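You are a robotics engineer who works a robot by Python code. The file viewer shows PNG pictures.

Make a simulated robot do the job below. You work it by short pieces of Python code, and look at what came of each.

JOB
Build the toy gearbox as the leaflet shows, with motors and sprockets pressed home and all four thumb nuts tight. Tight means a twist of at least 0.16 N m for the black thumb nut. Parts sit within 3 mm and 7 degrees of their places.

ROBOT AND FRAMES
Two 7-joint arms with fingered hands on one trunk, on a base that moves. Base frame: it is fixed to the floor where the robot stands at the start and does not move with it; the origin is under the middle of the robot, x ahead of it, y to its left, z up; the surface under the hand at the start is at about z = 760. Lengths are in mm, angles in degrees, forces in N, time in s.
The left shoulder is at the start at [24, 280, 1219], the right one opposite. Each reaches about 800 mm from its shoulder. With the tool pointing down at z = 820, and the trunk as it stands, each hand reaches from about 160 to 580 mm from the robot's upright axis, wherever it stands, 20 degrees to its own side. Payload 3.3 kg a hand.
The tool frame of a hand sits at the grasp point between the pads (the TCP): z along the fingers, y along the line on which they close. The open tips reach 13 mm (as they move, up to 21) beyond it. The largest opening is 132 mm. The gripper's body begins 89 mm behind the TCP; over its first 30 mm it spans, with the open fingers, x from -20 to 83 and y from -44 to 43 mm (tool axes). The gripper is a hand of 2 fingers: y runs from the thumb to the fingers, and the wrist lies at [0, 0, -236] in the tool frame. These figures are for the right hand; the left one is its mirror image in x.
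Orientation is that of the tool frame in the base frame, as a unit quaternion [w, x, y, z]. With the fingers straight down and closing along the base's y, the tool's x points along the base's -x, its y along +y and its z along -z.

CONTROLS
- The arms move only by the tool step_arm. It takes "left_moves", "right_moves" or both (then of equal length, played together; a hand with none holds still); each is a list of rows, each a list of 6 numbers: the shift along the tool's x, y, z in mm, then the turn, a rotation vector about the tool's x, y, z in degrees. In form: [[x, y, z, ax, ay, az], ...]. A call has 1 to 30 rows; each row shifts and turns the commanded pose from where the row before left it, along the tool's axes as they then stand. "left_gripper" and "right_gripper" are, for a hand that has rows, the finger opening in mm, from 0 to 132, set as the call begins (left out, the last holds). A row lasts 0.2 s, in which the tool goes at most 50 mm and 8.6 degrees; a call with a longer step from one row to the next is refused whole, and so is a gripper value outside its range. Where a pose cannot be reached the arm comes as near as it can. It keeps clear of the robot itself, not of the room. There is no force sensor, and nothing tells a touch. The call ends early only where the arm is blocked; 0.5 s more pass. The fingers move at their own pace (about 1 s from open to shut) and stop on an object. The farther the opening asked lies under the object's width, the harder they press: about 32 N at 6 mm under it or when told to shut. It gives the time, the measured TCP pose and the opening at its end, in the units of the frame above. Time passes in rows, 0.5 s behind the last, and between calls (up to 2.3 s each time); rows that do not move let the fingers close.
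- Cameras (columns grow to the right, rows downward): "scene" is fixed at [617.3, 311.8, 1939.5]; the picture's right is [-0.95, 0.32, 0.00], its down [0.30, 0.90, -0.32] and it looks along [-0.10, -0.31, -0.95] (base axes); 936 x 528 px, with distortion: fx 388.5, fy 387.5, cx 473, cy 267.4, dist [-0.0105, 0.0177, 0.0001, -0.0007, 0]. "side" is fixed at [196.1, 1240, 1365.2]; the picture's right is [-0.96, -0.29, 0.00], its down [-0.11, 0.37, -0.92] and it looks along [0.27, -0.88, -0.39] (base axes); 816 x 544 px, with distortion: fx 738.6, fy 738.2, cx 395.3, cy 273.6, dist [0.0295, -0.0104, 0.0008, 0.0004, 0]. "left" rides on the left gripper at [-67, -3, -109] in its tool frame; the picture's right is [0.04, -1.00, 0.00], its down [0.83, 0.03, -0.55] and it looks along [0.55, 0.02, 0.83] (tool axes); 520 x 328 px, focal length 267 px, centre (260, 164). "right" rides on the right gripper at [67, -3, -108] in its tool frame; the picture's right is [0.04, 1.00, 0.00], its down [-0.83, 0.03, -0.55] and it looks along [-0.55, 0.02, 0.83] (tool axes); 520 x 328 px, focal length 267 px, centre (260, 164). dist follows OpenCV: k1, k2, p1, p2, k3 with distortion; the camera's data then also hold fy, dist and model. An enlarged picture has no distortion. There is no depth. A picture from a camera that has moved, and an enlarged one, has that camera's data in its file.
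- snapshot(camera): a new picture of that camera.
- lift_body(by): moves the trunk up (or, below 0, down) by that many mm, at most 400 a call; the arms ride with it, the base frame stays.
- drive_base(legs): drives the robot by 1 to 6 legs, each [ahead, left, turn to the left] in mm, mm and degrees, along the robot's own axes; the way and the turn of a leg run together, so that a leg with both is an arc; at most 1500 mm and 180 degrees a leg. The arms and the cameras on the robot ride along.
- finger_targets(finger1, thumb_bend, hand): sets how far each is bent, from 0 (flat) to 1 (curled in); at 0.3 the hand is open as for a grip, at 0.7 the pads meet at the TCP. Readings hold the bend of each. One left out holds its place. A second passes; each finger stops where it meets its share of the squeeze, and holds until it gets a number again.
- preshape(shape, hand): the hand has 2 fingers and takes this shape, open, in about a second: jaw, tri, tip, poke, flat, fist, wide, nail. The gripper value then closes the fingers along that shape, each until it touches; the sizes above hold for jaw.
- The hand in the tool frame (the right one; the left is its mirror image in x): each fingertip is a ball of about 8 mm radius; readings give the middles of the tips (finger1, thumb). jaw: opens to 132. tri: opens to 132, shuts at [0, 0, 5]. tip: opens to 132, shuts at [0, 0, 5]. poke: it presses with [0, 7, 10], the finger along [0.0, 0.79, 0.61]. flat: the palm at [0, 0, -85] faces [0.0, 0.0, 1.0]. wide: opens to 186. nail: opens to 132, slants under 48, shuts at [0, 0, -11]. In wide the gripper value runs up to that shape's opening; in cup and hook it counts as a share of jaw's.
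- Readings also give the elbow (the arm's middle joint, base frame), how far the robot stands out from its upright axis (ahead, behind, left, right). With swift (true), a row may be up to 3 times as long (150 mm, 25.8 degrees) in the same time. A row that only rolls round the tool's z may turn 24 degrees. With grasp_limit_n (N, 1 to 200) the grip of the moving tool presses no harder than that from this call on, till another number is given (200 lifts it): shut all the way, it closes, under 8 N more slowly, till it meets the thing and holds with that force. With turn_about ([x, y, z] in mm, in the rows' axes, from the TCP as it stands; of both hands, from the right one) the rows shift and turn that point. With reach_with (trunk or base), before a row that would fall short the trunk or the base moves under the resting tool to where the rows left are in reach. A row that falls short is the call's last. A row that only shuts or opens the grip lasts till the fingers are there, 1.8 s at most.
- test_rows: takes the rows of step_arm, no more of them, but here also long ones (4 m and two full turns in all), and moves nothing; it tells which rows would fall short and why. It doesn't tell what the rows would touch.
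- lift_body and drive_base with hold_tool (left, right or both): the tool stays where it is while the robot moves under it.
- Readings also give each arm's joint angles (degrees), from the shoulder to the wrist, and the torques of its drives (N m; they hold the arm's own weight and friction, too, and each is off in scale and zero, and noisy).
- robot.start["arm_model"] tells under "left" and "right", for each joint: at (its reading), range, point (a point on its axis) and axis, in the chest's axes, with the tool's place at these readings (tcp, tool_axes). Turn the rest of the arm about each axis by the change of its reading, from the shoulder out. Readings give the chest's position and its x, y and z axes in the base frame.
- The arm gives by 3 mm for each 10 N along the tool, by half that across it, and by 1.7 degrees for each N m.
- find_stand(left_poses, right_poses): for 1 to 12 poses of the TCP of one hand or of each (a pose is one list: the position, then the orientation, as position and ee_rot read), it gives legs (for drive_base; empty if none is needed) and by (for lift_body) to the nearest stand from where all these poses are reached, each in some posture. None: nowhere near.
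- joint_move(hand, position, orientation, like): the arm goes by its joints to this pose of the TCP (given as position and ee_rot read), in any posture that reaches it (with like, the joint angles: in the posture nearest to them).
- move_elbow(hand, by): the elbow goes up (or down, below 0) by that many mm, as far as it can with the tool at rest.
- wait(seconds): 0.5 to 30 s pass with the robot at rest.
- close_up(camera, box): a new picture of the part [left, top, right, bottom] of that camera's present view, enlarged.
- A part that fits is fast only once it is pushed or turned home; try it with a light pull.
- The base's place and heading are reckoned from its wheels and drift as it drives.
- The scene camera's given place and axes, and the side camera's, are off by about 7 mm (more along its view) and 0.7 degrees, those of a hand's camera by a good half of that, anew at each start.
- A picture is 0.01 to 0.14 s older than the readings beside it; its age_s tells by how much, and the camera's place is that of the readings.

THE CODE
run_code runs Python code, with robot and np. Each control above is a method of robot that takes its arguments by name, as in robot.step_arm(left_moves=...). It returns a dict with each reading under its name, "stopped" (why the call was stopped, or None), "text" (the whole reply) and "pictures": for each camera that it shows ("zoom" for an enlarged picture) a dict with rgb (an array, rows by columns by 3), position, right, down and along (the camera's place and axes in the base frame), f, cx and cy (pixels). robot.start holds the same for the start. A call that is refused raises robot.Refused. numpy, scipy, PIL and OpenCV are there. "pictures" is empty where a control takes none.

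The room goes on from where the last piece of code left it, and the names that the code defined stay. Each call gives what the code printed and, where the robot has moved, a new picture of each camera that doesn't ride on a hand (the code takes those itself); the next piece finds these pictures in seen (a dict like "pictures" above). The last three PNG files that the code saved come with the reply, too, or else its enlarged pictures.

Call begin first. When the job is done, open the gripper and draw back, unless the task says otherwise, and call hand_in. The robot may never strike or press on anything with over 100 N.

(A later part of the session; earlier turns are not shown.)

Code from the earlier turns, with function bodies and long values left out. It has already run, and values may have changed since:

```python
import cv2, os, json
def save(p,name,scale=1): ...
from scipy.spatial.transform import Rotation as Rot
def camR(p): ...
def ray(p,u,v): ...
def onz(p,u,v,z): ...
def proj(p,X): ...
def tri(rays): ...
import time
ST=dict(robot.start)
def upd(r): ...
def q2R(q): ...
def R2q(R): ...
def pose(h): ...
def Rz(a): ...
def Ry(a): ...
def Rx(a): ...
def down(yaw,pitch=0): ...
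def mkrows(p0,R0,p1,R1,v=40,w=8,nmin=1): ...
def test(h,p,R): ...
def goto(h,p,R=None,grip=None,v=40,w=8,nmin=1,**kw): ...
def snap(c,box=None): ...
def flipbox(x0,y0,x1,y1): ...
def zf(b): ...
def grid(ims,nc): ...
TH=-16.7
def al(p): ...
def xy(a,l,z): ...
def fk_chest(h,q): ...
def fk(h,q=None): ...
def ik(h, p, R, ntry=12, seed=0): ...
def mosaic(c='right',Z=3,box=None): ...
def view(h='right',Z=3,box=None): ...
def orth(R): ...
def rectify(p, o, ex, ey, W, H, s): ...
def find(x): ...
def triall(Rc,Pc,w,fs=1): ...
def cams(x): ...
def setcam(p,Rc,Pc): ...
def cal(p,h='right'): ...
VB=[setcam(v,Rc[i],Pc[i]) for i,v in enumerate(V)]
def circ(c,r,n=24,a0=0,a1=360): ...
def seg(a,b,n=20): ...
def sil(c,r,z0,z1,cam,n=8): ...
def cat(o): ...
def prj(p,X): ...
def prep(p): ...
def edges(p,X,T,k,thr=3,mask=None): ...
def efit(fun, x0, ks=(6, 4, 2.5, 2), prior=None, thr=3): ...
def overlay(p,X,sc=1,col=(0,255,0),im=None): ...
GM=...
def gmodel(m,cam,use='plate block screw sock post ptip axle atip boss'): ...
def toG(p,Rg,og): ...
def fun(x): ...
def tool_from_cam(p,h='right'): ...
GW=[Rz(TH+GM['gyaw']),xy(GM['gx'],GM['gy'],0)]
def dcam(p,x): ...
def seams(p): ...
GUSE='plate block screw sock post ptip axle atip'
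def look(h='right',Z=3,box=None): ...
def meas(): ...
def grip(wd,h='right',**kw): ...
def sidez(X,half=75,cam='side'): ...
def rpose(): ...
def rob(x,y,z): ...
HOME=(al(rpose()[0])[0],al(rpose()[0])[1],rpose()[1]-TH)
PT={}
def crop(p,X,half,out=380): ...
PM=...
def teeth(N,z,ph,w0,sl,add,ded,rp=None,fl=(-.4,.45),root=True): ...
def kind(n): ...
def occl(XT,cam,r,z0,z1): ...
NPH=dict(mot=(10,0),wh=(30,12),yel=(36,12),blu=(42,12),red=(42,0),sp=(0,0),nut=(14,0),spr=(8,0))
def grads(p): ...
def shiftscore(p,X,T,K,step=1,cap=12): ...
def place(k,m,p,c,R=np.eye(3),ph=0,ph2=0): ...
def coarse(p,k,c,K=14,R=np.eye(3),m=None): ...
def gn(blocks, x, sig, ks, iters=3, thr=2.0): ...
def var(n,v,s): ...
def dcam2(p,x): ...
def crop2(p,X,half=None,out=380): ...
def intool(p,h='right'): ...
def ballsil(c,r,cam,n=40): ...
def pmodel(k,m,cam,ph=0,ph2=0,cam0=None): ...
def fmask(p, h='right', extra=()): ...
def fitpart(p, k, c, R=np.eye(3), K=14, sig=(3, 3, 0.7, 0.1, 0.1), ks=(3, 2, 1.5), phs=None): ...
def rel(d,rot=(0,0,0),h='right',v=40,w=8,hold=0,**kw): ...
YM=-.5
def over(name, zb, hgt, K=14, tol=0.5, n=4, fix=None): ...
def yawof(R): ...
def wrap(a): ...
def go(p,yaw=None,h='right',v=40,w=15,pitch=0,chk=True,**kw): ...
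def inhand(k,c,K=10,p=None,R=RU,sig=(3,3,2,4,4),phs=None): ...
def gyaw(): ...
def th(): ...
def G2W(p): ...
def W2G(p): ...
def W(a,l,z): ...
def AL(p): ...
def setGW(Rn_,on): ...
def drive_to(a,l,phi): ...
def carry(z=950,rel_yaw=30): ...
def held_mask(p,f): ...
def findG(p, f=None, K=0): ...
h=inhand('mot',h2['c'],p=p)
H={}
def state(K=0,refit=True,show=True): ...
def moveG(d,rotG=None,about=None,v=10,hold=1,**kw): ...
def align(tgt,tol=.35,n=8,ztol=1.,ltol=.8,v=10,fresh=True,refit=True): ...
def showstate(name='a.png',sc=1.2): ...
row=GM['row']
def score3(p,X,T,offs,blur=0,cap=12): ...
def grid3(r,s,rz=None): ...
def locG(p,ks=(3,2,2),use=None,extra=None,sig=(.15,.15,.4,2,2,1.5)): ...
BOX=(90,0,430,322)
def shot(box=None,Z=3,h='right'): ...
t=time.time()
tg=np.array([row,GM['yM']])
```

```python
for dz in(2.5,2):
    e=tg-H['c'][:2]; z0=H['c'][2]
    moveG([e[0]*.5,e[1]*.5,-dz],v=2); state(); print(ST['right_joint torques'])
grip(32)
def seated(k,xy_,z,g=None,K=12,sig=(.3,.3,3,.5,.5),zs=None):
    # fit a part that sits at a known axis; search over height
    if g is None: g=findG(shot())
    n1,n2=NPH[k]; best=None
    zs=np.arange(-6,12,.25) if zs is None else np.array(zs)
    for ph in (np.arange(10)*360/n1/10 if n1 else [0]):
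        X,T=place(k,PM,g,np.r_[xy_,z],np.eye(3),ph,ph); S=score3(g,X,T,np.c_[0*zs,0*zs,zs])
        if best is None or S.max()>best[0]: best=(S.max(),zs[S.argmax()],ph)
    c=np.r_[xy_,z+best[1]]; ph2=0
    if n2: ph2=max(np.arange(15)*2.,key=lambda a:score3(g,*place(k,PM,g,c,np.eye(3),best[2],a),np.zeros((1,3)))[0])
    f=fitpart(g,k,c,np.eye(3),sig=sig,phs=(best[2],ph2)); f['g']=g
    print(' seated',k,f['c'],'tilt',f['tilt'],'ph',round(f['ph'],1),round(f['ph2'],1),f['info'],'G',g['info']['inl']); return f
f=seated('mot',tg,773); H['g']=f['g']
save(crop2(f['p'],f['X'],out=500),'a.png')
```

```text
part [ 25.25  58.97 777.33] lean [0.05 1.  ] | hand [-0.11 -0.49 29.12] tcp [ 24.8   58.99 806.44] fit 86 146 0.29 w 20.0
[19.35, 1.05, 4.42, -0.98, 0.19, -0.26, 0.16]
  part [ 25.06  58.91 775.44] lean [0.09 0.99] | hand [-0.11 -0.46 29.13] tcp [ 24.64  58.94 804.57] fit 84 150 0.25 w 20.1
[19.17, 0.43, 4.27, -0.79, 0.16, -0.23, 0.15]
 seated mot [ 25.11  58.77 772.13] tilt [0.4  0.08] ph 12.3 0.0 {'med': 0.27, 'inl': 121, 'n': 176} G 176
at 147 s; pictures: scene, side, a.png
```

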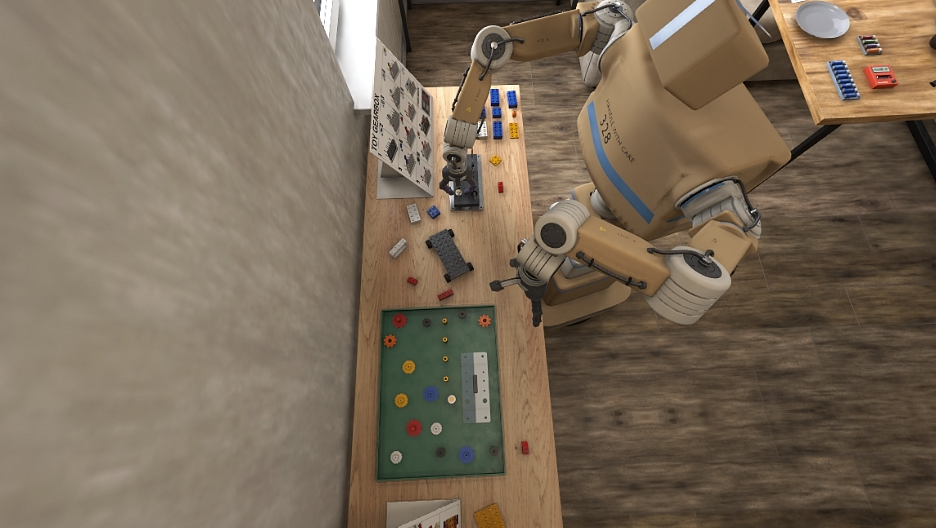

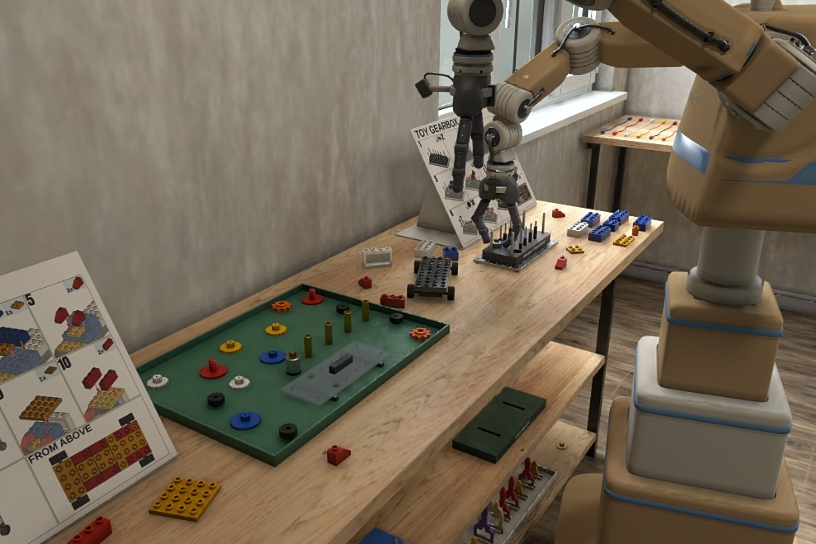

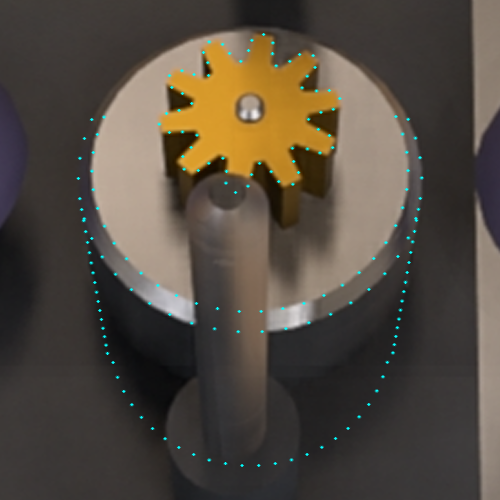

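```python
def jac(h='right'):
    q=np.array(ST[h+'_joint angles']); p0,R0,_=fk(h,q); J=[]
    for i in range(7):
        d=q.copy(); d[i]+=.1; p,R,_=fk(h,d); J.append(np.r_[(p-p0)/1000,Rot.from_matrix(R@R0.T).as_rotvec()]/np.radians(.1))
    return np.array(J)
def tau(h='right',n=1):
    o=[ST[h+'_joint torques']]
    for i in range(n-1): upd(robot.wait(seconds=.5)); o.append(ST[h+'_joint torques'])
    return np.mean(o,0)
def force(t0,h='right',n=1):
    t=tau(h,n); return -np.linalg.lstsq(jac(h)[:,:3],t-t0,rcond=None)[0]   # force on the hand
def toolG(refresh=True,K=0):
    if refresh: H['p']=shot(); H['g']=findG(H['p'],None,K)
    return H['g']['tp']
def tcp_to(t,tol=.6,n=3,v=10,fresh=True,ztol=1):
    for i in range(n+1):
        e=np.array(t)-toolG(fresh or i>0)
        if (np.hypot(*e[:2])<tol and abs(e[2])<ztol) or i==n: break
        moveG(e*(1 if np.linalg.norm(e)>1.5 else .75),v=v)
    print('  tcp',H['g']['tp'],H['g']['info'])
moveG([0,0,24]); grip(0,grasp_limit_n=25)
tcp_to([row-.5,GM['yM'],824])
t0=tau(n=2); z0=H['g']['tp'][2]; cmd=0
for i in range(5):
    rel([0,0,2.5],v=1.5,hold=1); cmd+=2.5; f=seated('mot',tg,771,zs=np.arange(-4,3,.2)); H['g']=f['g']
    print(cmd,'tcp',f['g']['tp'],'lag',round(f['g']['tp'][2]-(z0-cmd),1),'F',force(t0),ST['right_fingertips'])
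save(crop2(f['p'],f['X'],half=200,out=700),'a.png')
```

```text
tcp [ 25.18  59.7  823.64] {'med': 0.29, 'inl': 203, 'n': 720}
 seated mot [ 24.95  58.96 772.07] tilt [0.15 0.37] ph 11.1 0.0 {'med': 0.29, 'inl': 58, 'n': 176} G 194
2.5 tcp [ 25.    60.05 821.65] lag 0.5 F [ 1.17 -0.42 -0.28] [[-0.2, 4.6, 4.6], [-0.3, -5.9, 4.3]]
 seated mot [ 24.94  59.12 772.25] tilt [0.32 0.42] ph 11.0 0.0 {'med': 0.33, 'inl': 56, 'n': 176} G 198
5.0 tcp [ 24.36  60.22 821.54] lag 2.9 F [ 0.3  -0.81  5.14] [[-0.5, 3.8, 3.6], [-0.3, -5.9, 4.3]]
 seated mot [ 25.08  59.22 771.97] tilt [0.35 0.21] ph 11.0 0.0 {'med': 0.31, 'inl': 54, 'n': 176} G 200
7.5 tcp [ 24.25  60.26 821.11] lag 5.0 F [-2.67 -1.18 13.32] [[-0.5, 3.8, 3.6], [-0.3, -5.9, 4.3]]
 seated mot [ 25.05  59.18 772.27] tilt [0.42 0.31] ph 11.0 0.0 {'med': 0.37, 'inl': 54, 'n': 176} G 200
10.0 tcp [ 23.86  60.27 820.68] lag 7.0 F [-4.17 -1.88 19.78] [[-0.5, 3.8, 3.6], [-0.3, -5.9, 4.3]]
 seated mot [ 25.    59.1  772.16] tilt [0.18 0.39] ph 10.5 0.0 {'med': 0.3, 'inl': 55, 'n': 176} G 203
12.5 tcp [ 23.54  60.31 820.11] lag 9.0 F [-5.13 -2.23 25.17] [[-0.1, 3.4, 2.5], [-0.3, -5.9, 4.3]]
at 155 s; pictures: scene, side, a.png
```

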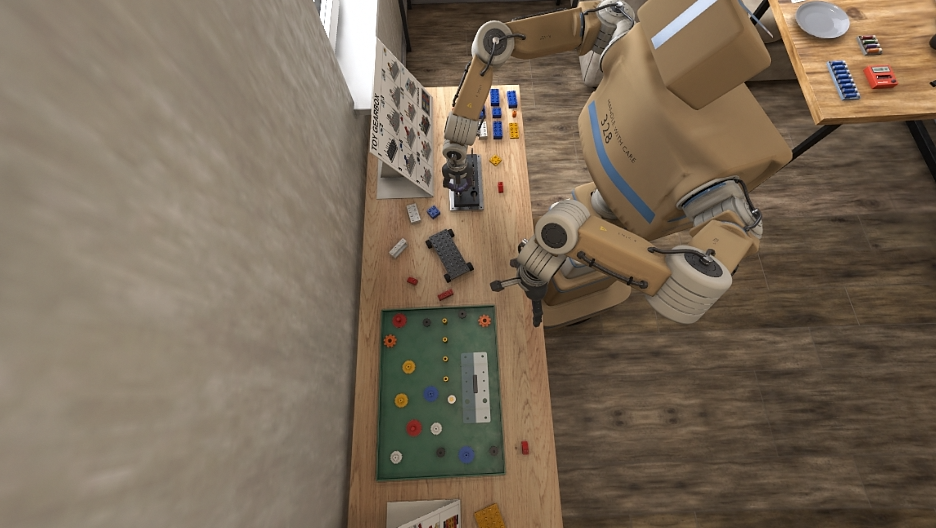

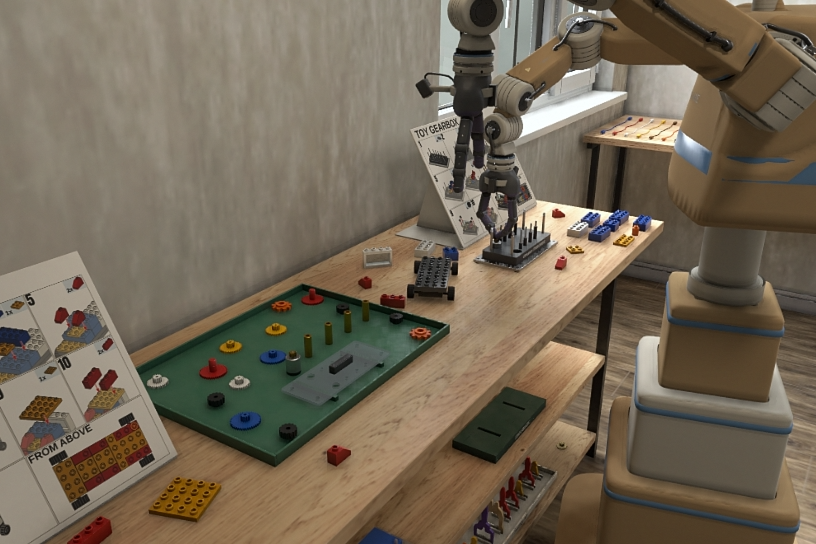

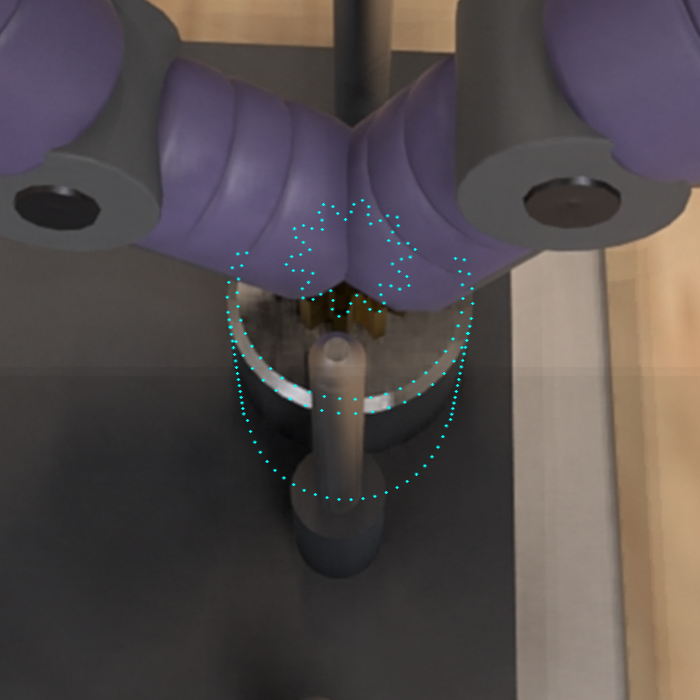

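```python
Rg0=Rz(TH+GM['gyaw']); og0=xy(GM['gx'],GM['gy'],0)
ims=[]
for i in(0,9,7,3,4,5):
    p=toG(VB[i],Rg0,og0)
    for s in(-1,1):
        c=np.array([s*row,GM['yM'],770.]); X,T=circ(c,12.17,90); cam=p['position']
        t=(788.4-770)/(cam[2]-770); P=X+(cam-X)*t; ok=np.hypot(P[:,0]-c[0],P[:,1]-c[1])<10.5
        zs=np.arange(-8,8,.2); S=score3(p,X[ok],T[ok],np.c_[0*zs,0*zs,zs]); print(i,s,round(770+zs[S.argmax()],1),round(float(S.max()),1),ok.sum())
        if s==-1:
            q=dict(p); q['rgb']=np.clip(p['rgb'].astype(float)*3,0,255).astype(np.uint8); ims.append(crop2(q,np.vstack([X[ok][::4],circ(c+[0,0,18.4],12.17,12)[0]]),out=450))
save(grid(ims,3),'a.png')
```

```text
0 -1 770.2 15.5 33
0 1 770.4 21.5 31
9 -1 770.8 12.9 34
9 1 770.8 44.7 32
7 -1 770.6 34.0 30
7 1 766.8 27.5 33
3 -1 777.8 8.8 28
3 1 775.8 -1.2 29
4 -1 766.2 23.8 32
4 1 770.4 20.1 33
5 -1 764.0 14.1 30
5 1 777.4 14.0 31
at 155 s; pictures: a.png
```

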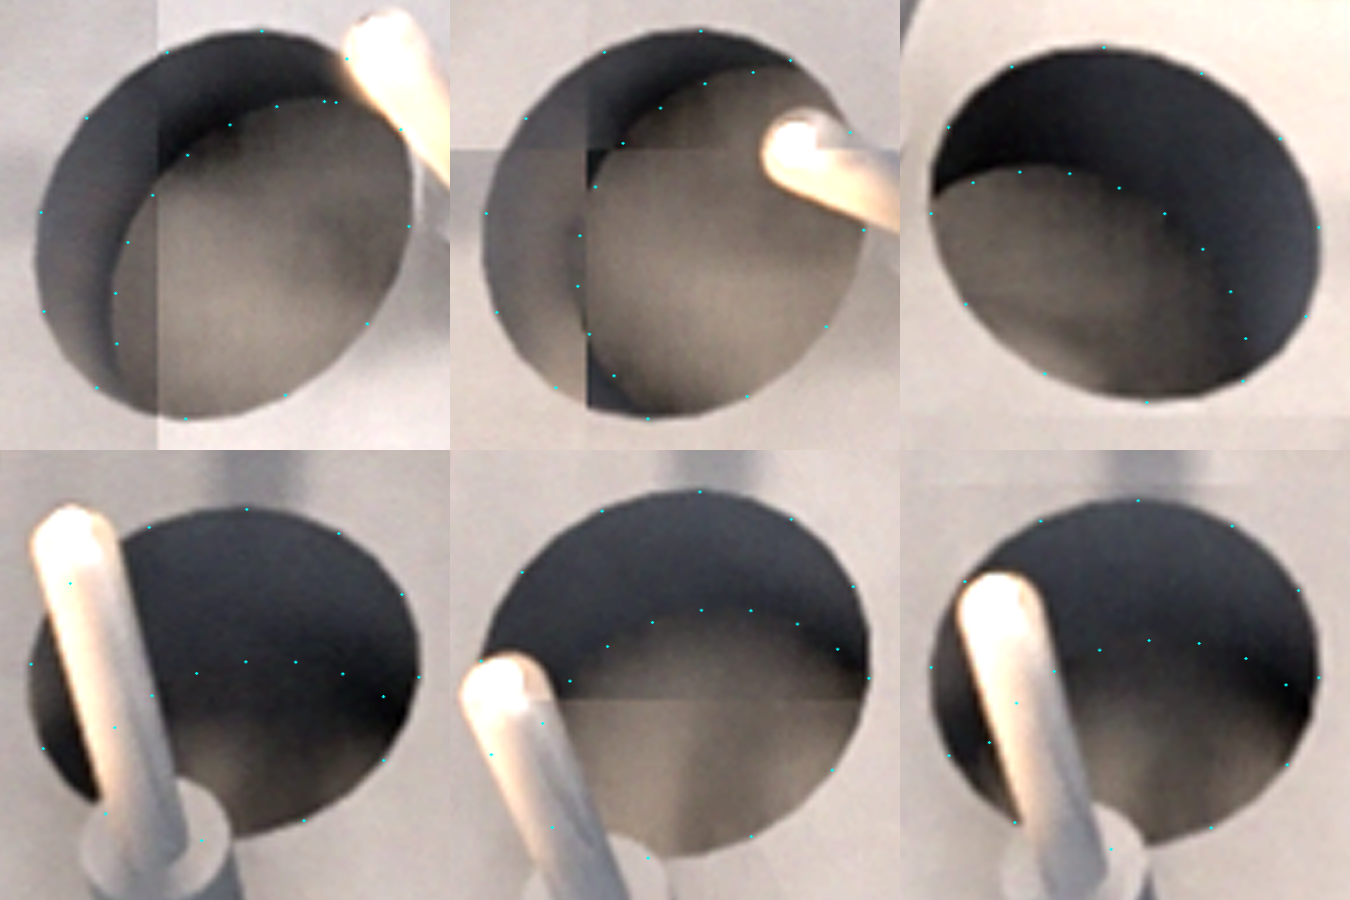

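```python
for i in range(5):
    moveG([.5,0,-2.5],v=1.5); cmd+=2.5; f=seated('mot',tg,771,zs=np.arange(-4,3,.2)); H['g']=f['g']; Fv=force(t0)
    print(cmd,'tcp',f['g']['tp'],'lag',round(f['g']['tp'][2]-(z0-cmd),1),'F',Fv,ST['right_fingertips'])
    if f['c'][2]<771.2 or Fv[2]>52: break
save(crop2(f['p'],f['X'],half=200,out=700),'a.png')
```

```text
seated mot [ 25.06  59.16 771.99] tilt [0.23 0.3 ] ph 10.7 0.0 {'med': 0.39, 'inl': 54, 'n': 176} G 204
15.0 tcp [ 23.72  60.31 819.89] lag 11.2 F [-7.86 -2.59 29.9 ] [[0.5, 3.6, 3.0], [-0.3, -5.9, 4.3]]
 seated mot [ 25.1   59.18 771.84] tilt [0.18 0.21] ph 10.9 0.0 {'med': 0.35, 'inl': 53, 'n': 176} G 201
17.5 tcp [ 23.94  60.34 819.47] lag 13.3 F [-10.38  -3.07  38.14] [[0.5, 3.6, 3.0], [-0.4, -6.2, 2.7]]
 seated mot [ 24.98  58.95 772.44] tilt [0.13 0.5 ] ph 10.8 0.0 {'med': 0.3, 'inl': 55, 'n': 176} G 200
20.0 tcp [ 24.22  60.32 819.19] lag 15.5 F [-11.37  -1.65  42.59] [[0.5, 3.6, 3.0], [-0.1, -4.9, 3.1]]
 seated mot [ 25.07  59.13 771.99] tilt [0.18 0.28] ph 12.9 0.0 {'med': 0.32, 'inl': 51, 'n': 176} G 195
22.5 tcp [ 24.55  60.33 818.75] lag 17.6 F [-12.87  -2.9   53.13] [[0.6, 5.2, 2.6], [-0.1, -4.9, 3.1]]
at 157 s; pictures: scene, side, a.png
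```

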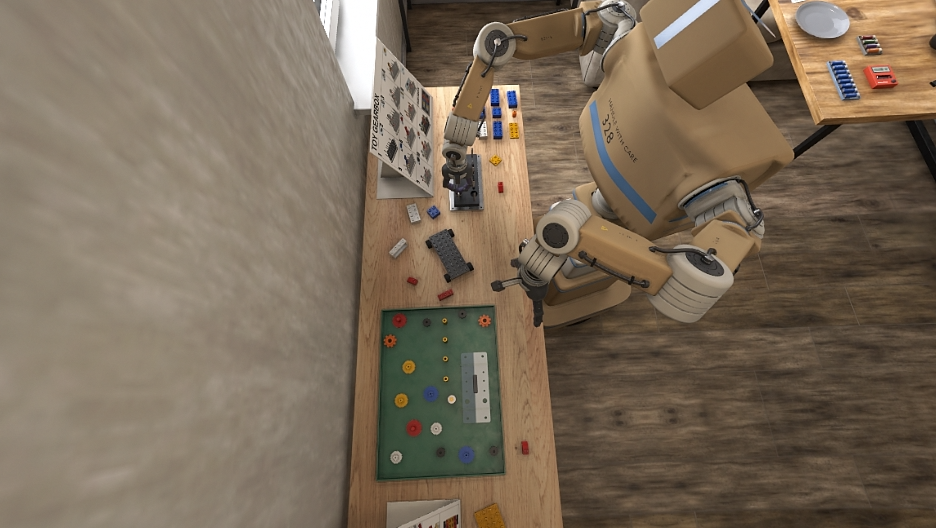

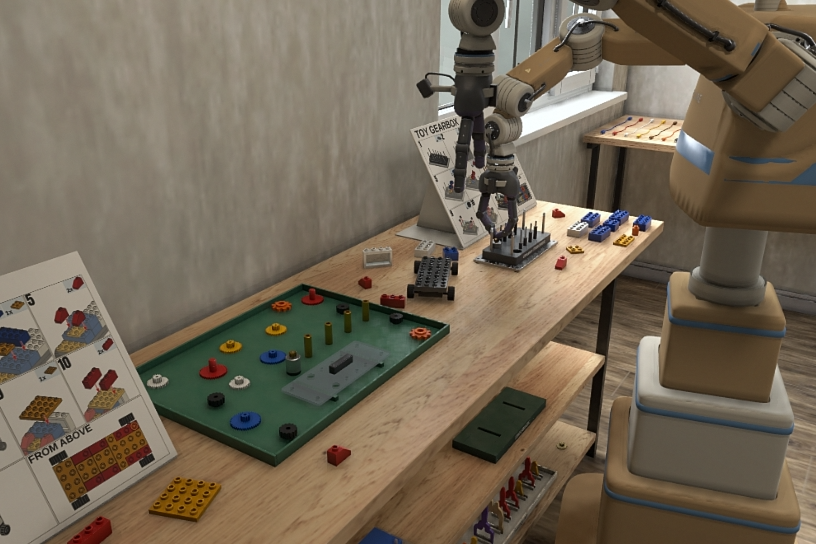

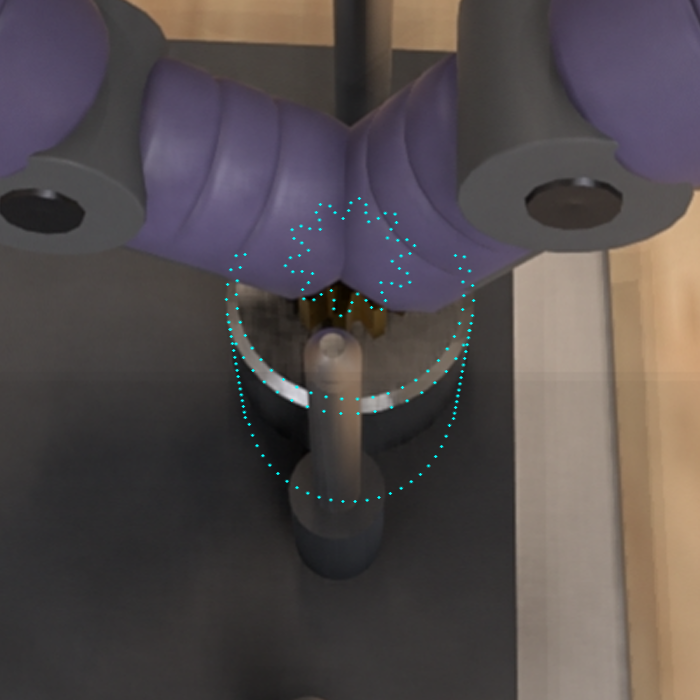

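```python
moveG([-2,0,22.5+6],v=5); grip(34,grasp_limit_n=6)
toolG(); moveG([0,0,60],v=20)
vs=[]
for yaw in(0,90,180):
    go(G2W([row,GM['yM'],880]),gyaw()+yaw); grip(100); g=findG(shot()); vs.append(g); f=seated('mot',tg,771,g=g,zs=np.arange(-4,3,.2)); print(yaw,'top',f['c']+f['R'][:,2]*PM['mhp'])
save(grid([crop2(g,place('mot',PM,g,np.r_[tg,771.5],np.eye(3),11)[0],out=500) for g in vs],3),'a.png')
```

```text
seated mot [ 24.69  59.42 773.06] tilt [ 0.14 -0.26] ph 12.2 0.0 {'med': 0.26, 'inl': 132, 'n': 176} G 291
0 top [ 24.53  59.33 810.03]
 seated mot [ 25.28  59.05 772.92] tilt [ 0.4  -0.17] ph 12.4 0.0 {'med': 0.25, 'inl': 126, 'n': 176} G 320
90 top [ 25.17  58.79 809.9 ]
 seated mot [ 25.4   59.38 772.56] tilt [-0.01  0.34] ph 12.1 0.0 {'med': 0.2, 'inl': 136, 'n': 176} G 378
180 top [ 25.62  59.38 809.54]
at 172 s; pictures: scene, side, a.png
```

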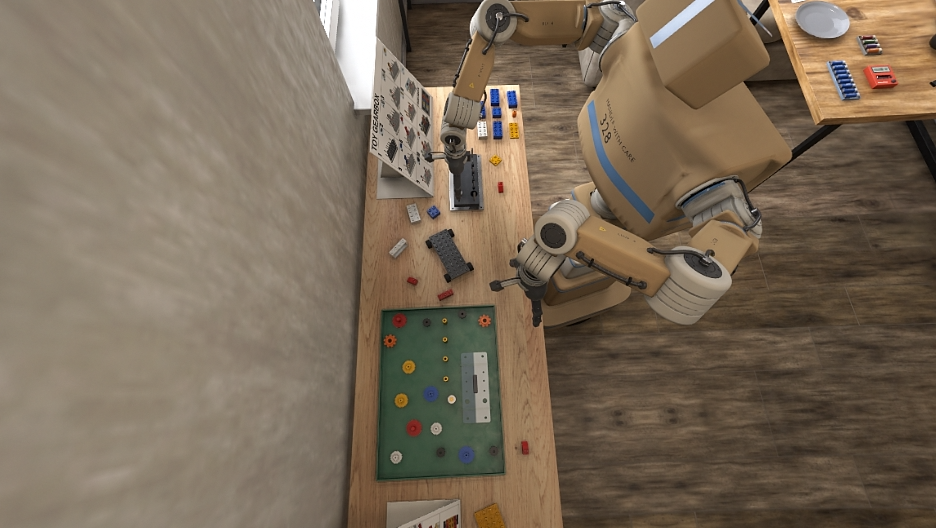

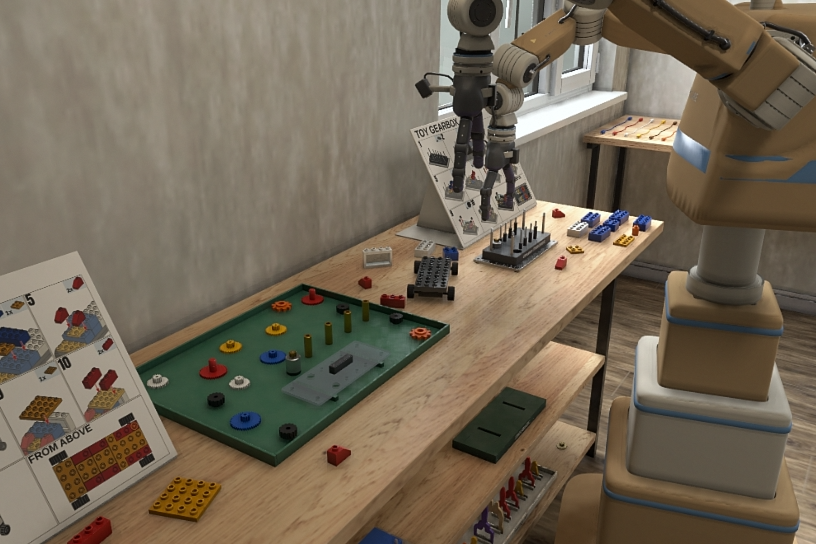

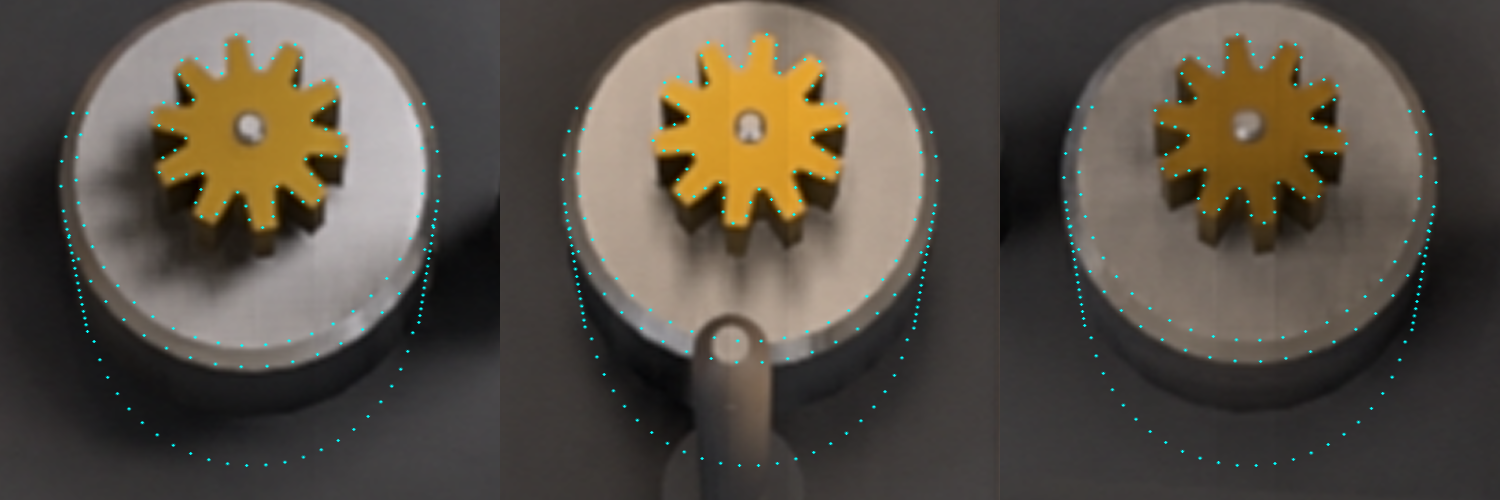

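```python
grip(32,grasp_limit_n=3); go(G2W([row,GM['yM'],880]),gyaw()+90)
tcp_to([row-.5,GM['yM'],850],tol=1.2,ztol=2); tcp_to([row-.5,GM['yM'],804],v=10,fresh=False)
FIX=(.02,.02,3,.02,.02)
f=seated('mot',tg,771,zs=np.arange(-4,8,.2),sig=FIX)
grip(0,grasp_limit_n=3); print(ST['right_grip_width']); t0=tau(n=2)
for i in range(2):
    rel([0,0,-2],v=1,hold=1); f=seated('mot',tg,771,zs=np.arange(-4,8,.2),sig=FIX); print(f['g']['tp'],force(t0))
save(crop2(f['p'],f['X'],half=200,out=600),'a.png')
```

```text
tcp [ 24.06  59.19 850.74] {'med': 0.26, 'inl': 236, 'n': 720}
  tcp [ 24.21  59.15 803.59] {'med': 0.31, 'inl': 173, 'n': 720}
 seated mot [ 25.18  59.4  771.15] tilt [0.01 0.  ] ph 12.3 0.0 {'med': 0.5, 'inl': 102, 'n': 176} G 175
20.7
 seated mot [ 25.16  59.41 771.1 ] tilt [ 0. -0.] ph 12.4 0.0 {'med': 0.48, 'inl': 80, 'n': 176} G 167
[ 24.67  59.1  804.36] [-0.55  0.79 -2.56]
 seated mot [ 25.17  59.41 771.13] tilt [0. 0.] ph 12.4 0.0 {'med': 0.44, 'inl': 85, 'n': 176} G 170
[ 24.98  58.92 807.41] [-1.42  0.57 -1.43]
at 184 s; pictures: scene, side, a.png
```

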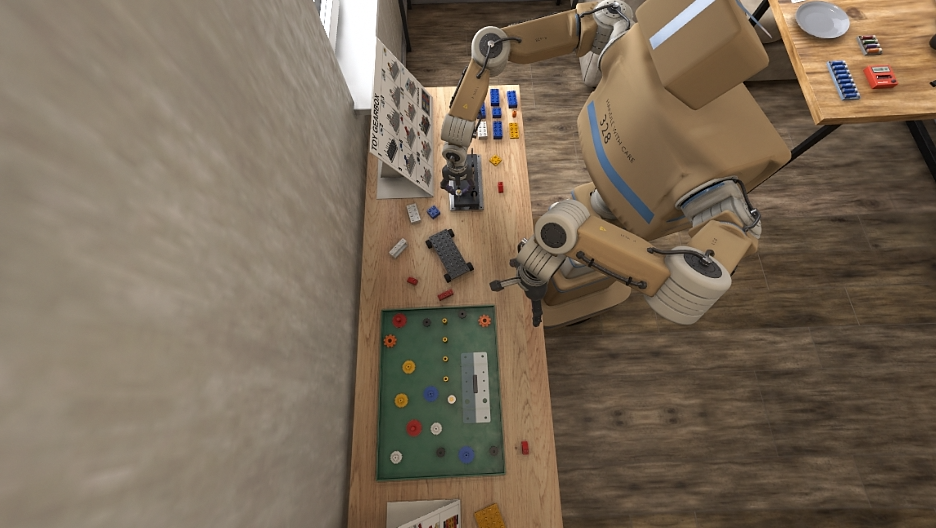

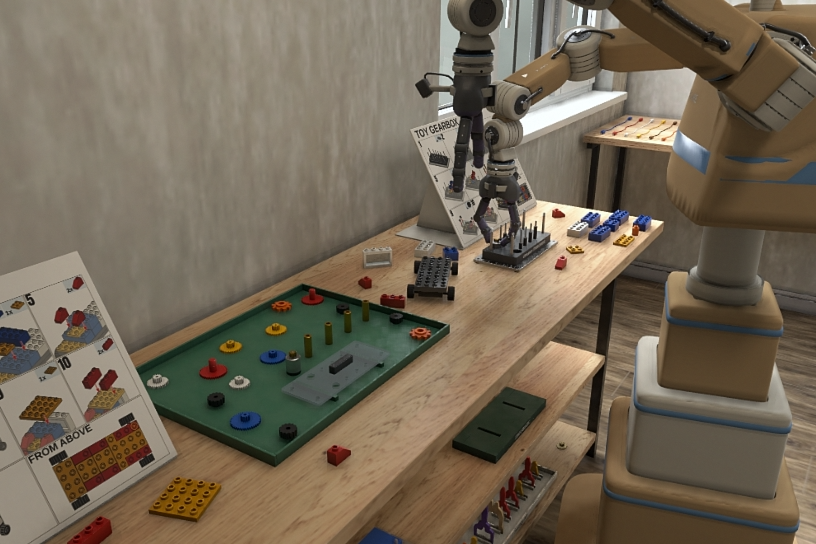

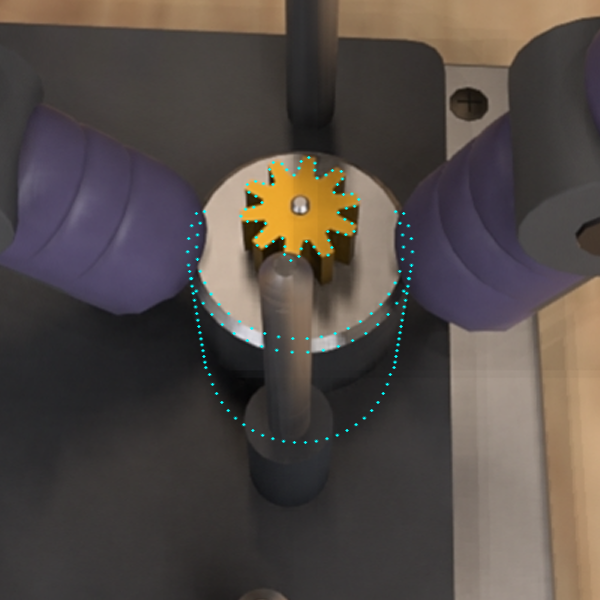

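```python
grip(32); rel([0,0,-50],v=15)
def stand_for(name,phi=60,a0=25,dist=410):
    a,l,_=AL(PT[name]); sa=a0+15*np.cos(np.radians(phi))+281*np.sin(np.radians(phi)); sl=15*np.sin(np.radians(phi))-281*np.cos(np.radians(phi))
    dl=np.sqrt(max(dist**2-(a-sa)**2,130**2)); return a0,l-dl-sl,phi
def fetch(name,yaw,zb,wd,F,stand=None,h0=70,h1=22,tol=.5):
    k=kind(name)
    if stand!='here':
        carry(); drive_to(*(stand or stand_for(name)))
    grip(max(wd,44),grasp_limit_n=F)
    go(PT[name]+[0,0,max(zb+h0+5,80)],th()+yaw); print(ST['right_joint angles'])
    old=PT[name].copy(); f,d=over(name,zb,max(h0,75-zb),K=60,tol=2.5,n=1); sh=PT[name]-old; print(' shift',sh)
    grip(wd); rel(d+[0,0,max(h0,75-zb)-h1],v=15); f,d=over(name,zb,h1,tol=.9)
    rel(d*.7+[0,0,h1],v=8,hold=1); f,d=over(name,zb,0,tol=tol); H['pre']=f
    c=np.array([d[0],d[1]+YM,5+zb+d[2]]); return c
def close_lift(name,c,F):
    k=kind(name); grip(0,grasp_limit_n=F); c=np.array([c[0],YM,c[2]])
    h1=inhand(k,c,sig=(3,3,.3,2,2)); rel([0,0,-24],v=8); rel([0,0,-50],v=20)
    h2=inhand(k,h1['c'],sig=(3,3,.3,4,4)); H['f']=h2
    save(grid([crop2(h['p'],h['X'],out=450) for h in(H['pre'],h1,h2)],3),'a.png')
def to_box(t,yaw=90):
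    carry(); drive_to(*HOME); go(G2W([t[0]*.5,min(max(t[1],-30),30),905]),gyaw()+yaw); state(K=70)
c=fetch('mot2',90,24.5,34,15); close_lift('mot2',c,15)
```

```text
stand [ 21.94 295.32] 60.7
[103.8, 44.8, -125.0, 91.0, -63.8, 8.5, 15.9]
 over mot2 70 [-4.29 -0.52  1.28] {'med': 0.21, 'inl': 159, 'n': 176} 765.8
 over mot2 70 [ 0.68 -0.21 -0.19] {'med': 0.24, 'inl': 155, 'n': 176} 766.5
 shift [3.39 1.91 0.  ]
 over mot2 22 [ 0.78  0.18 -0.18] {'med': 0.19, 'inl': 153, 'n': 176} 766.0
 over mot2 0 [-0.97  0.74 -0.09] {'med': 0.25, 'inl': 138, 'n': 176} 765.3
 over mot2 0 [ 0.15 -0.65  0.34] {'med': 0.25, 'inl': 146, 'n': 176} 764.9
 over mot2 0 [-0.01  0.42 -0.66] {'med': 0.25, 'inl': 136, 'n': 176} 765.6
 inhand mot [-0.2  -0.05 28.76] lean [-0.37  0.58] {'med': 0.29, 'inl': 111, 'n': 176} w 20.1 ph 29.8
 inhand mot [-0.32  0.26 28.7 ] lean [-0.24  0.09] {'med': 0.28, 'inl': 114, 'n': 176} w 19.5 ph 29.4
at 205 s; pictures: scene, side, a.png
```

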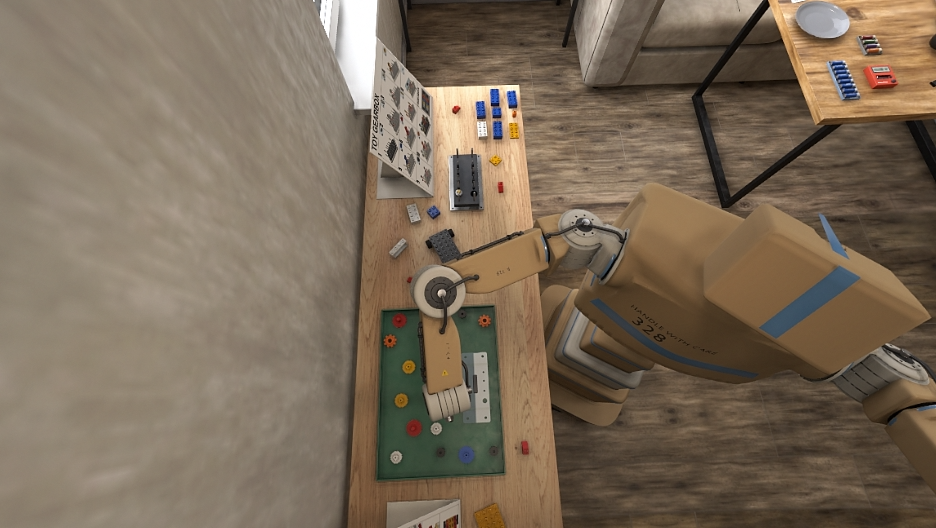

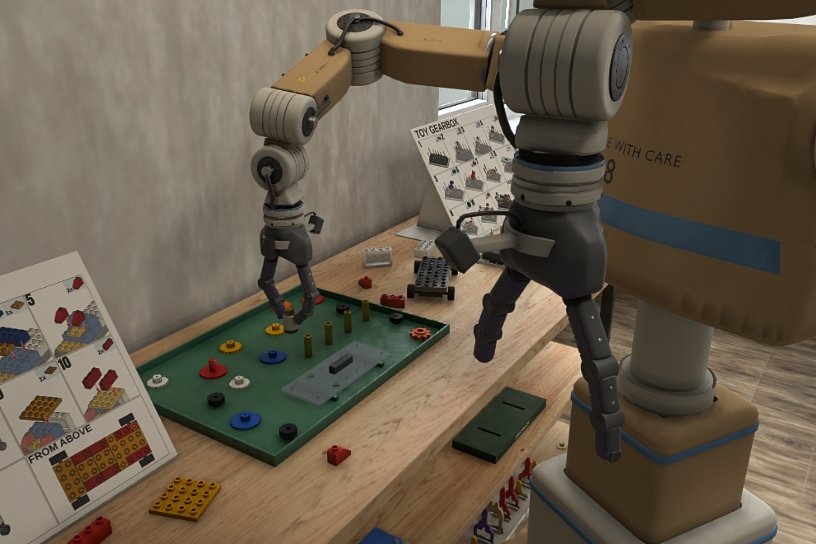

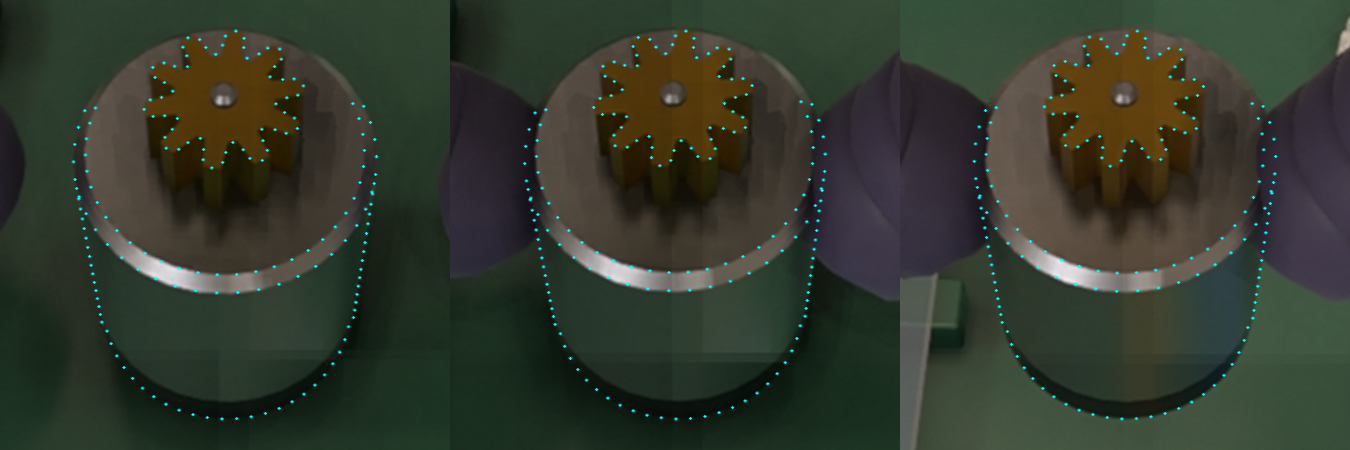

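```python
def mosaic(c='right',Z=3,box=None,center=None):
    Wd,Ht=(520,328) if c in('left','right') else ((936,528) if c=='scene' else (816,544))
    base=snap(c); x0,y0,x1,y1=box if box is not None else (0,0,Wd,Ht); w,h=Wd/Z,Ht/Z
    nx=max(1,int(np.ceil((x1-x0)/(w-3)-0.06))); ny=max(1,int(np.ceil((y1-y0)/(h-3)-0.1)))
    Fo=base['f']*Z; CX=(base['cx']-x0)*Z; CY=(base['cy']-y0)*Z; OW,OH=int((x1-x0)*Z),int((y1-y0)*Z)
    acc=np.zeros((OH,OW,3),np.float32); wt=np.zeros((OH,OW),np.float32)
    xs=np.linspace(x0,max(x0,x1-w),nx) if nx>1 else [(x0+x1-w)/2]; ys=np.linspace(y0,max(y0,y1-h),ny) if ny>1 else [(y0+y1-h)/2]
    tiles=[(a,b,1.) for b in ys for a in xs]
    if center is not None: tiles.append((center[0]-w/2,center[1]-h/2,1000.))
    for xx,yy,wg in tiles:
        xx=min(max(xx,0),Wd-w); yy=min(max(yy,0),Ht-h)
        z=robot.close_up(camera=c,box=[float(xx),float(yy),float(xx+w),float(yy+h)])['pictures']['zoom']
        s=Fo/z['f']; M=np.array([[s,0,CX-s*z['cx']+.5*(s-1)],[0,s,CY-s*z['cy']+.5*(s-1)]])
        im=z['rgb'].astype(np.float32); gain=base['rgb'][int(yy):int(yy+h),int(xx):int(xx+w)].mean((0,1))/im.mean((0,1)); im*=gain.astype(np.float32)
        m=np.ones(im.shape[:2],np.float32); m[:2]=m[-2:]=1e-5; m[:,:2]=m[:,-2:]=1e-5
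        mm=cv2.warpAffine(m*wg,M,(OW,OH)); acc+=cv2.warpAffine(im,M,(OW,OH),borderMode=cv2.BORDER_REPLICATE)*mm[...,None]; wt+=mm
    out={k:base[k] for k in('position','right','down','along')}
    out.update(rgb=np.clip(acc/np.maximum(wt,1e-12)[...,None],0,255).astype(np.uint8),f=Fo,cx=CX,cy=CY); return out
def look(h='right',Z=3,box=None): return cal(mosaic(h,Z,box,center=(262,128) if box==BOX else None),h)
tg=np.array([-row,GM['yM']])
to_box(tg)
align([*tg,850],tol=1.5,ztol=2,fresh=False); align([*tg,815],tol=1.2,ztol=2,fresh=False); align([*tg,790.6],tol=.35,ztol=1,fresh=False)
showstate(sc=.9)
```

```text
stand [  27.33 -120.65] 15.7
 G search [ 2.56 -2.48  0.  ] -0.3 419
  part [-14.45  32.77 875.06] lean [-0.09  0.14] | hand [-0.32  0.28 28.33] tcp [-14.25  32.43 903.38] fit 108 205 0.14 w 19.4
  part [-24.53  60.12 850.52] lean [-0.29  0.33] | hand [-0.29  0.21 28.37] tcp [-24.46  59.87 878.89] fit 105 182 0.21 w 19.4
  part [-26.06  58.11 813.35] lean [-0.2   0.61] | hand [-0.14  0.23 28.49] tcp [-25.94  57.97 841.84] fit 106 157 0.22 w 19.4
  part [-25.82  59.38 815.76] lean [-0.21  0.5 ] | hand [-0.15  0.23 28.36] tcp [-25.71  59.24 844.12] fit 105 163 0.25 w 19.4
  part [-24.86  59.59 790.51] lean [-0.19  0.58] | hand [-0.2   0.21 28.38] tcp [-24.74  59.47 818.89] fit 107 154 0.28 w 19.4
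at 217 s; pictures: scene, side, a.png
```

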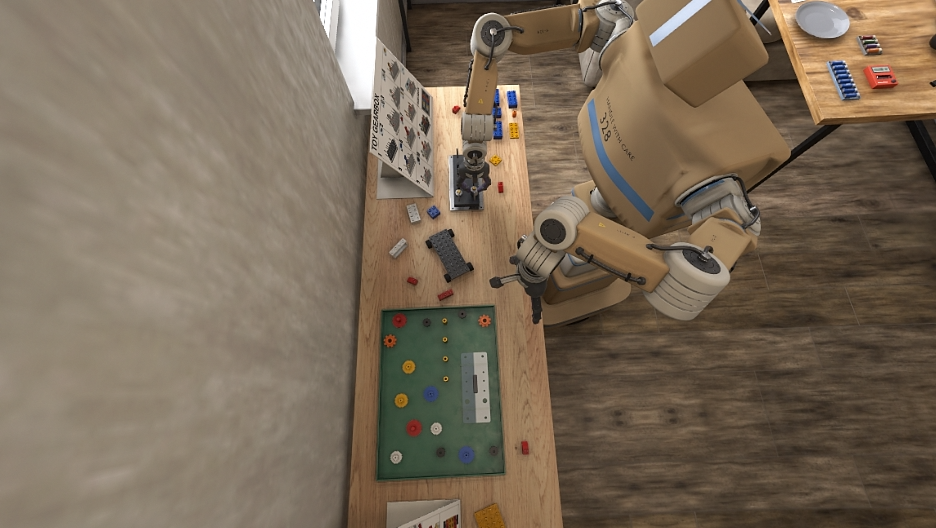

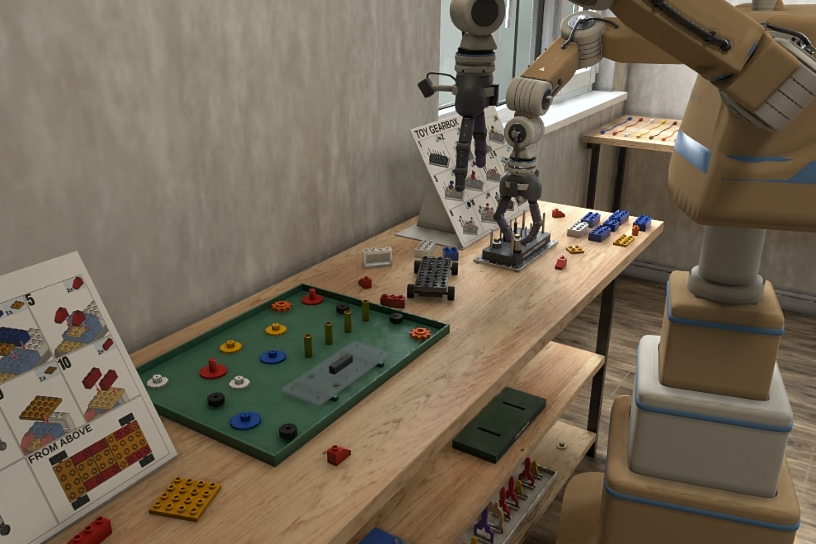

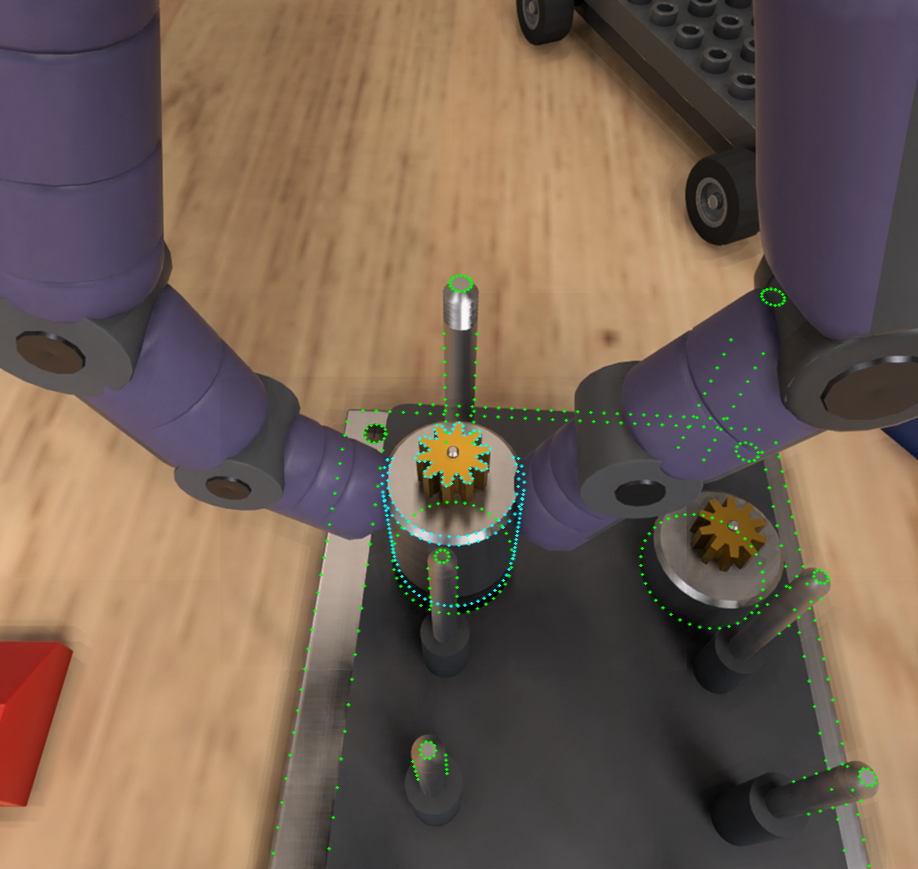

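```python
def insert(tg,steps,gain=.6,refit=True):
    for dz in steps:
        e=tg-H['c'][:2]; z0=H['c'][2]
        moveG([e[0]*gain,e[1]*gain,-dz],v=2); state(refit=refit)
        if z0-H['c'][2]<dz*.45-.3: print('held up'); return False
    return True
ok=insert(tg,(3.5,3.5,4,3.5))
if ok:
    grip(32); f=seated('mot',tg,771,zs=np.arange(-4,8,.2),sig=FIX); H['g']=f['g']
    moveG([0,0,824-H['g']['tp'][2]+3]); grip(0,grasp_limit_n=25)
    tcp_to([tg[0]-.5,tg[1],823])
    t0=tau(n=2); z0=H['g']['tp'][2]; cmd=0
    for i in range(5):
        moveG([.4,0,-4],v=2); cmd+=4; f=seated('mot',tg,771,zs=np.arange(-4,3,.2),sig=FIX); H['g']=f['g']; Fv=force(t0)
        print(cmd,'tcp',f['g']['tp'],'lag',round(f['g']['tp'][2]-(z0-cmd),1),'F',Fv)
        if Fv[2]>44: break
    moveG([-.4*cmd/4,0,cmd+6],v=5)
showstate(sc=.6)
```

```text
part [-24.95  60.03 787.01] lean [-0.58  1.29] | hand [-0.04  0.29 28.29] tcp [-24.74  60.07 815.3 ] fit 81 152 0.31 w 19.0
  part [-25.01  59.16 783.38] lean [-0.67  1.25] | hand [ 0.25  0.28 28.22] tcp [-24.83  59.46 811.6 ] fit 84 158 0.37 w 19.0
  part [-25.21  58.91 780.17] lean [-0.93  2.41] | hand [ 0.84  0.14 28.17] tcp [-25.19  59.8  808.35] fit 82 147 0.36 w 18.8
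  part [-24.74  58.72 776.85] lean [-1.09  2.27] | hand [ 0.83  0.02 28.16] tcp [-24.82  59.62 805.  ] fit 82 136 0.33 w 18.8
 seated mot [-25.1   59.43 770.12] tilt [-0.01  0.03] ph 10.2 0.0 {'med': 0.65, 'inl': 58, 'n': 176} G 172
  tcp [-25.49  59.67 823.13] {'med': 0.29, 'inl': 172, 'n': 720}
 seated mot [-25.16  59.42 770.8 ] tilt [0. 0.] ph 8.3 0.0 {'med': 0.45, 'inl': 45, 'n': 176} G 173
4 tcp [-25.61  59.77 821.46] lag 2.3 F [-2.64 -1.78  9.67]
 seated mot [-25.16  59.42 770.7 ] tilt [0. 0.] ph 8.4 0.0 {'med': 0.4, 'inl': 43, 'n': 176} G 167
8 tcp [-25.78  59.79 820.97] lag 5.8 F [-5.19 -1.42 17.36]
 seated mot [-25.16  59.42 770.74] tilt [0. 0.] ph 8.9 0.0 {'med': 0.45, 'inl': 39, 'n': 176} G 171
12 tcp [-26.21  59.84 820.18] lag 9.1 F [-7.63 -3.21 28.51]
 seated mot [-25.16  59.42 770.84] tilt [0. 0.] ph 7.2 0.0 {'med': 0.43, 'inl': 43, 'n': 176} G 176
16 tcp [-26.07  59.87 819.53] lag 12.4 F [-10.61  -3.62  35.75]
 seated mot [-25.15  59.42 770.82] tilt [0. 0.] ph 0.0 0.0 {'med': 0.55, 'inl': 49, 'n': 176} G 174
20 tcp [-26.01  59.9  819.04] lag 15.9 F [-10.74  -5.17  48.27]
at 232 s; pictures: scene, side, a.png
```

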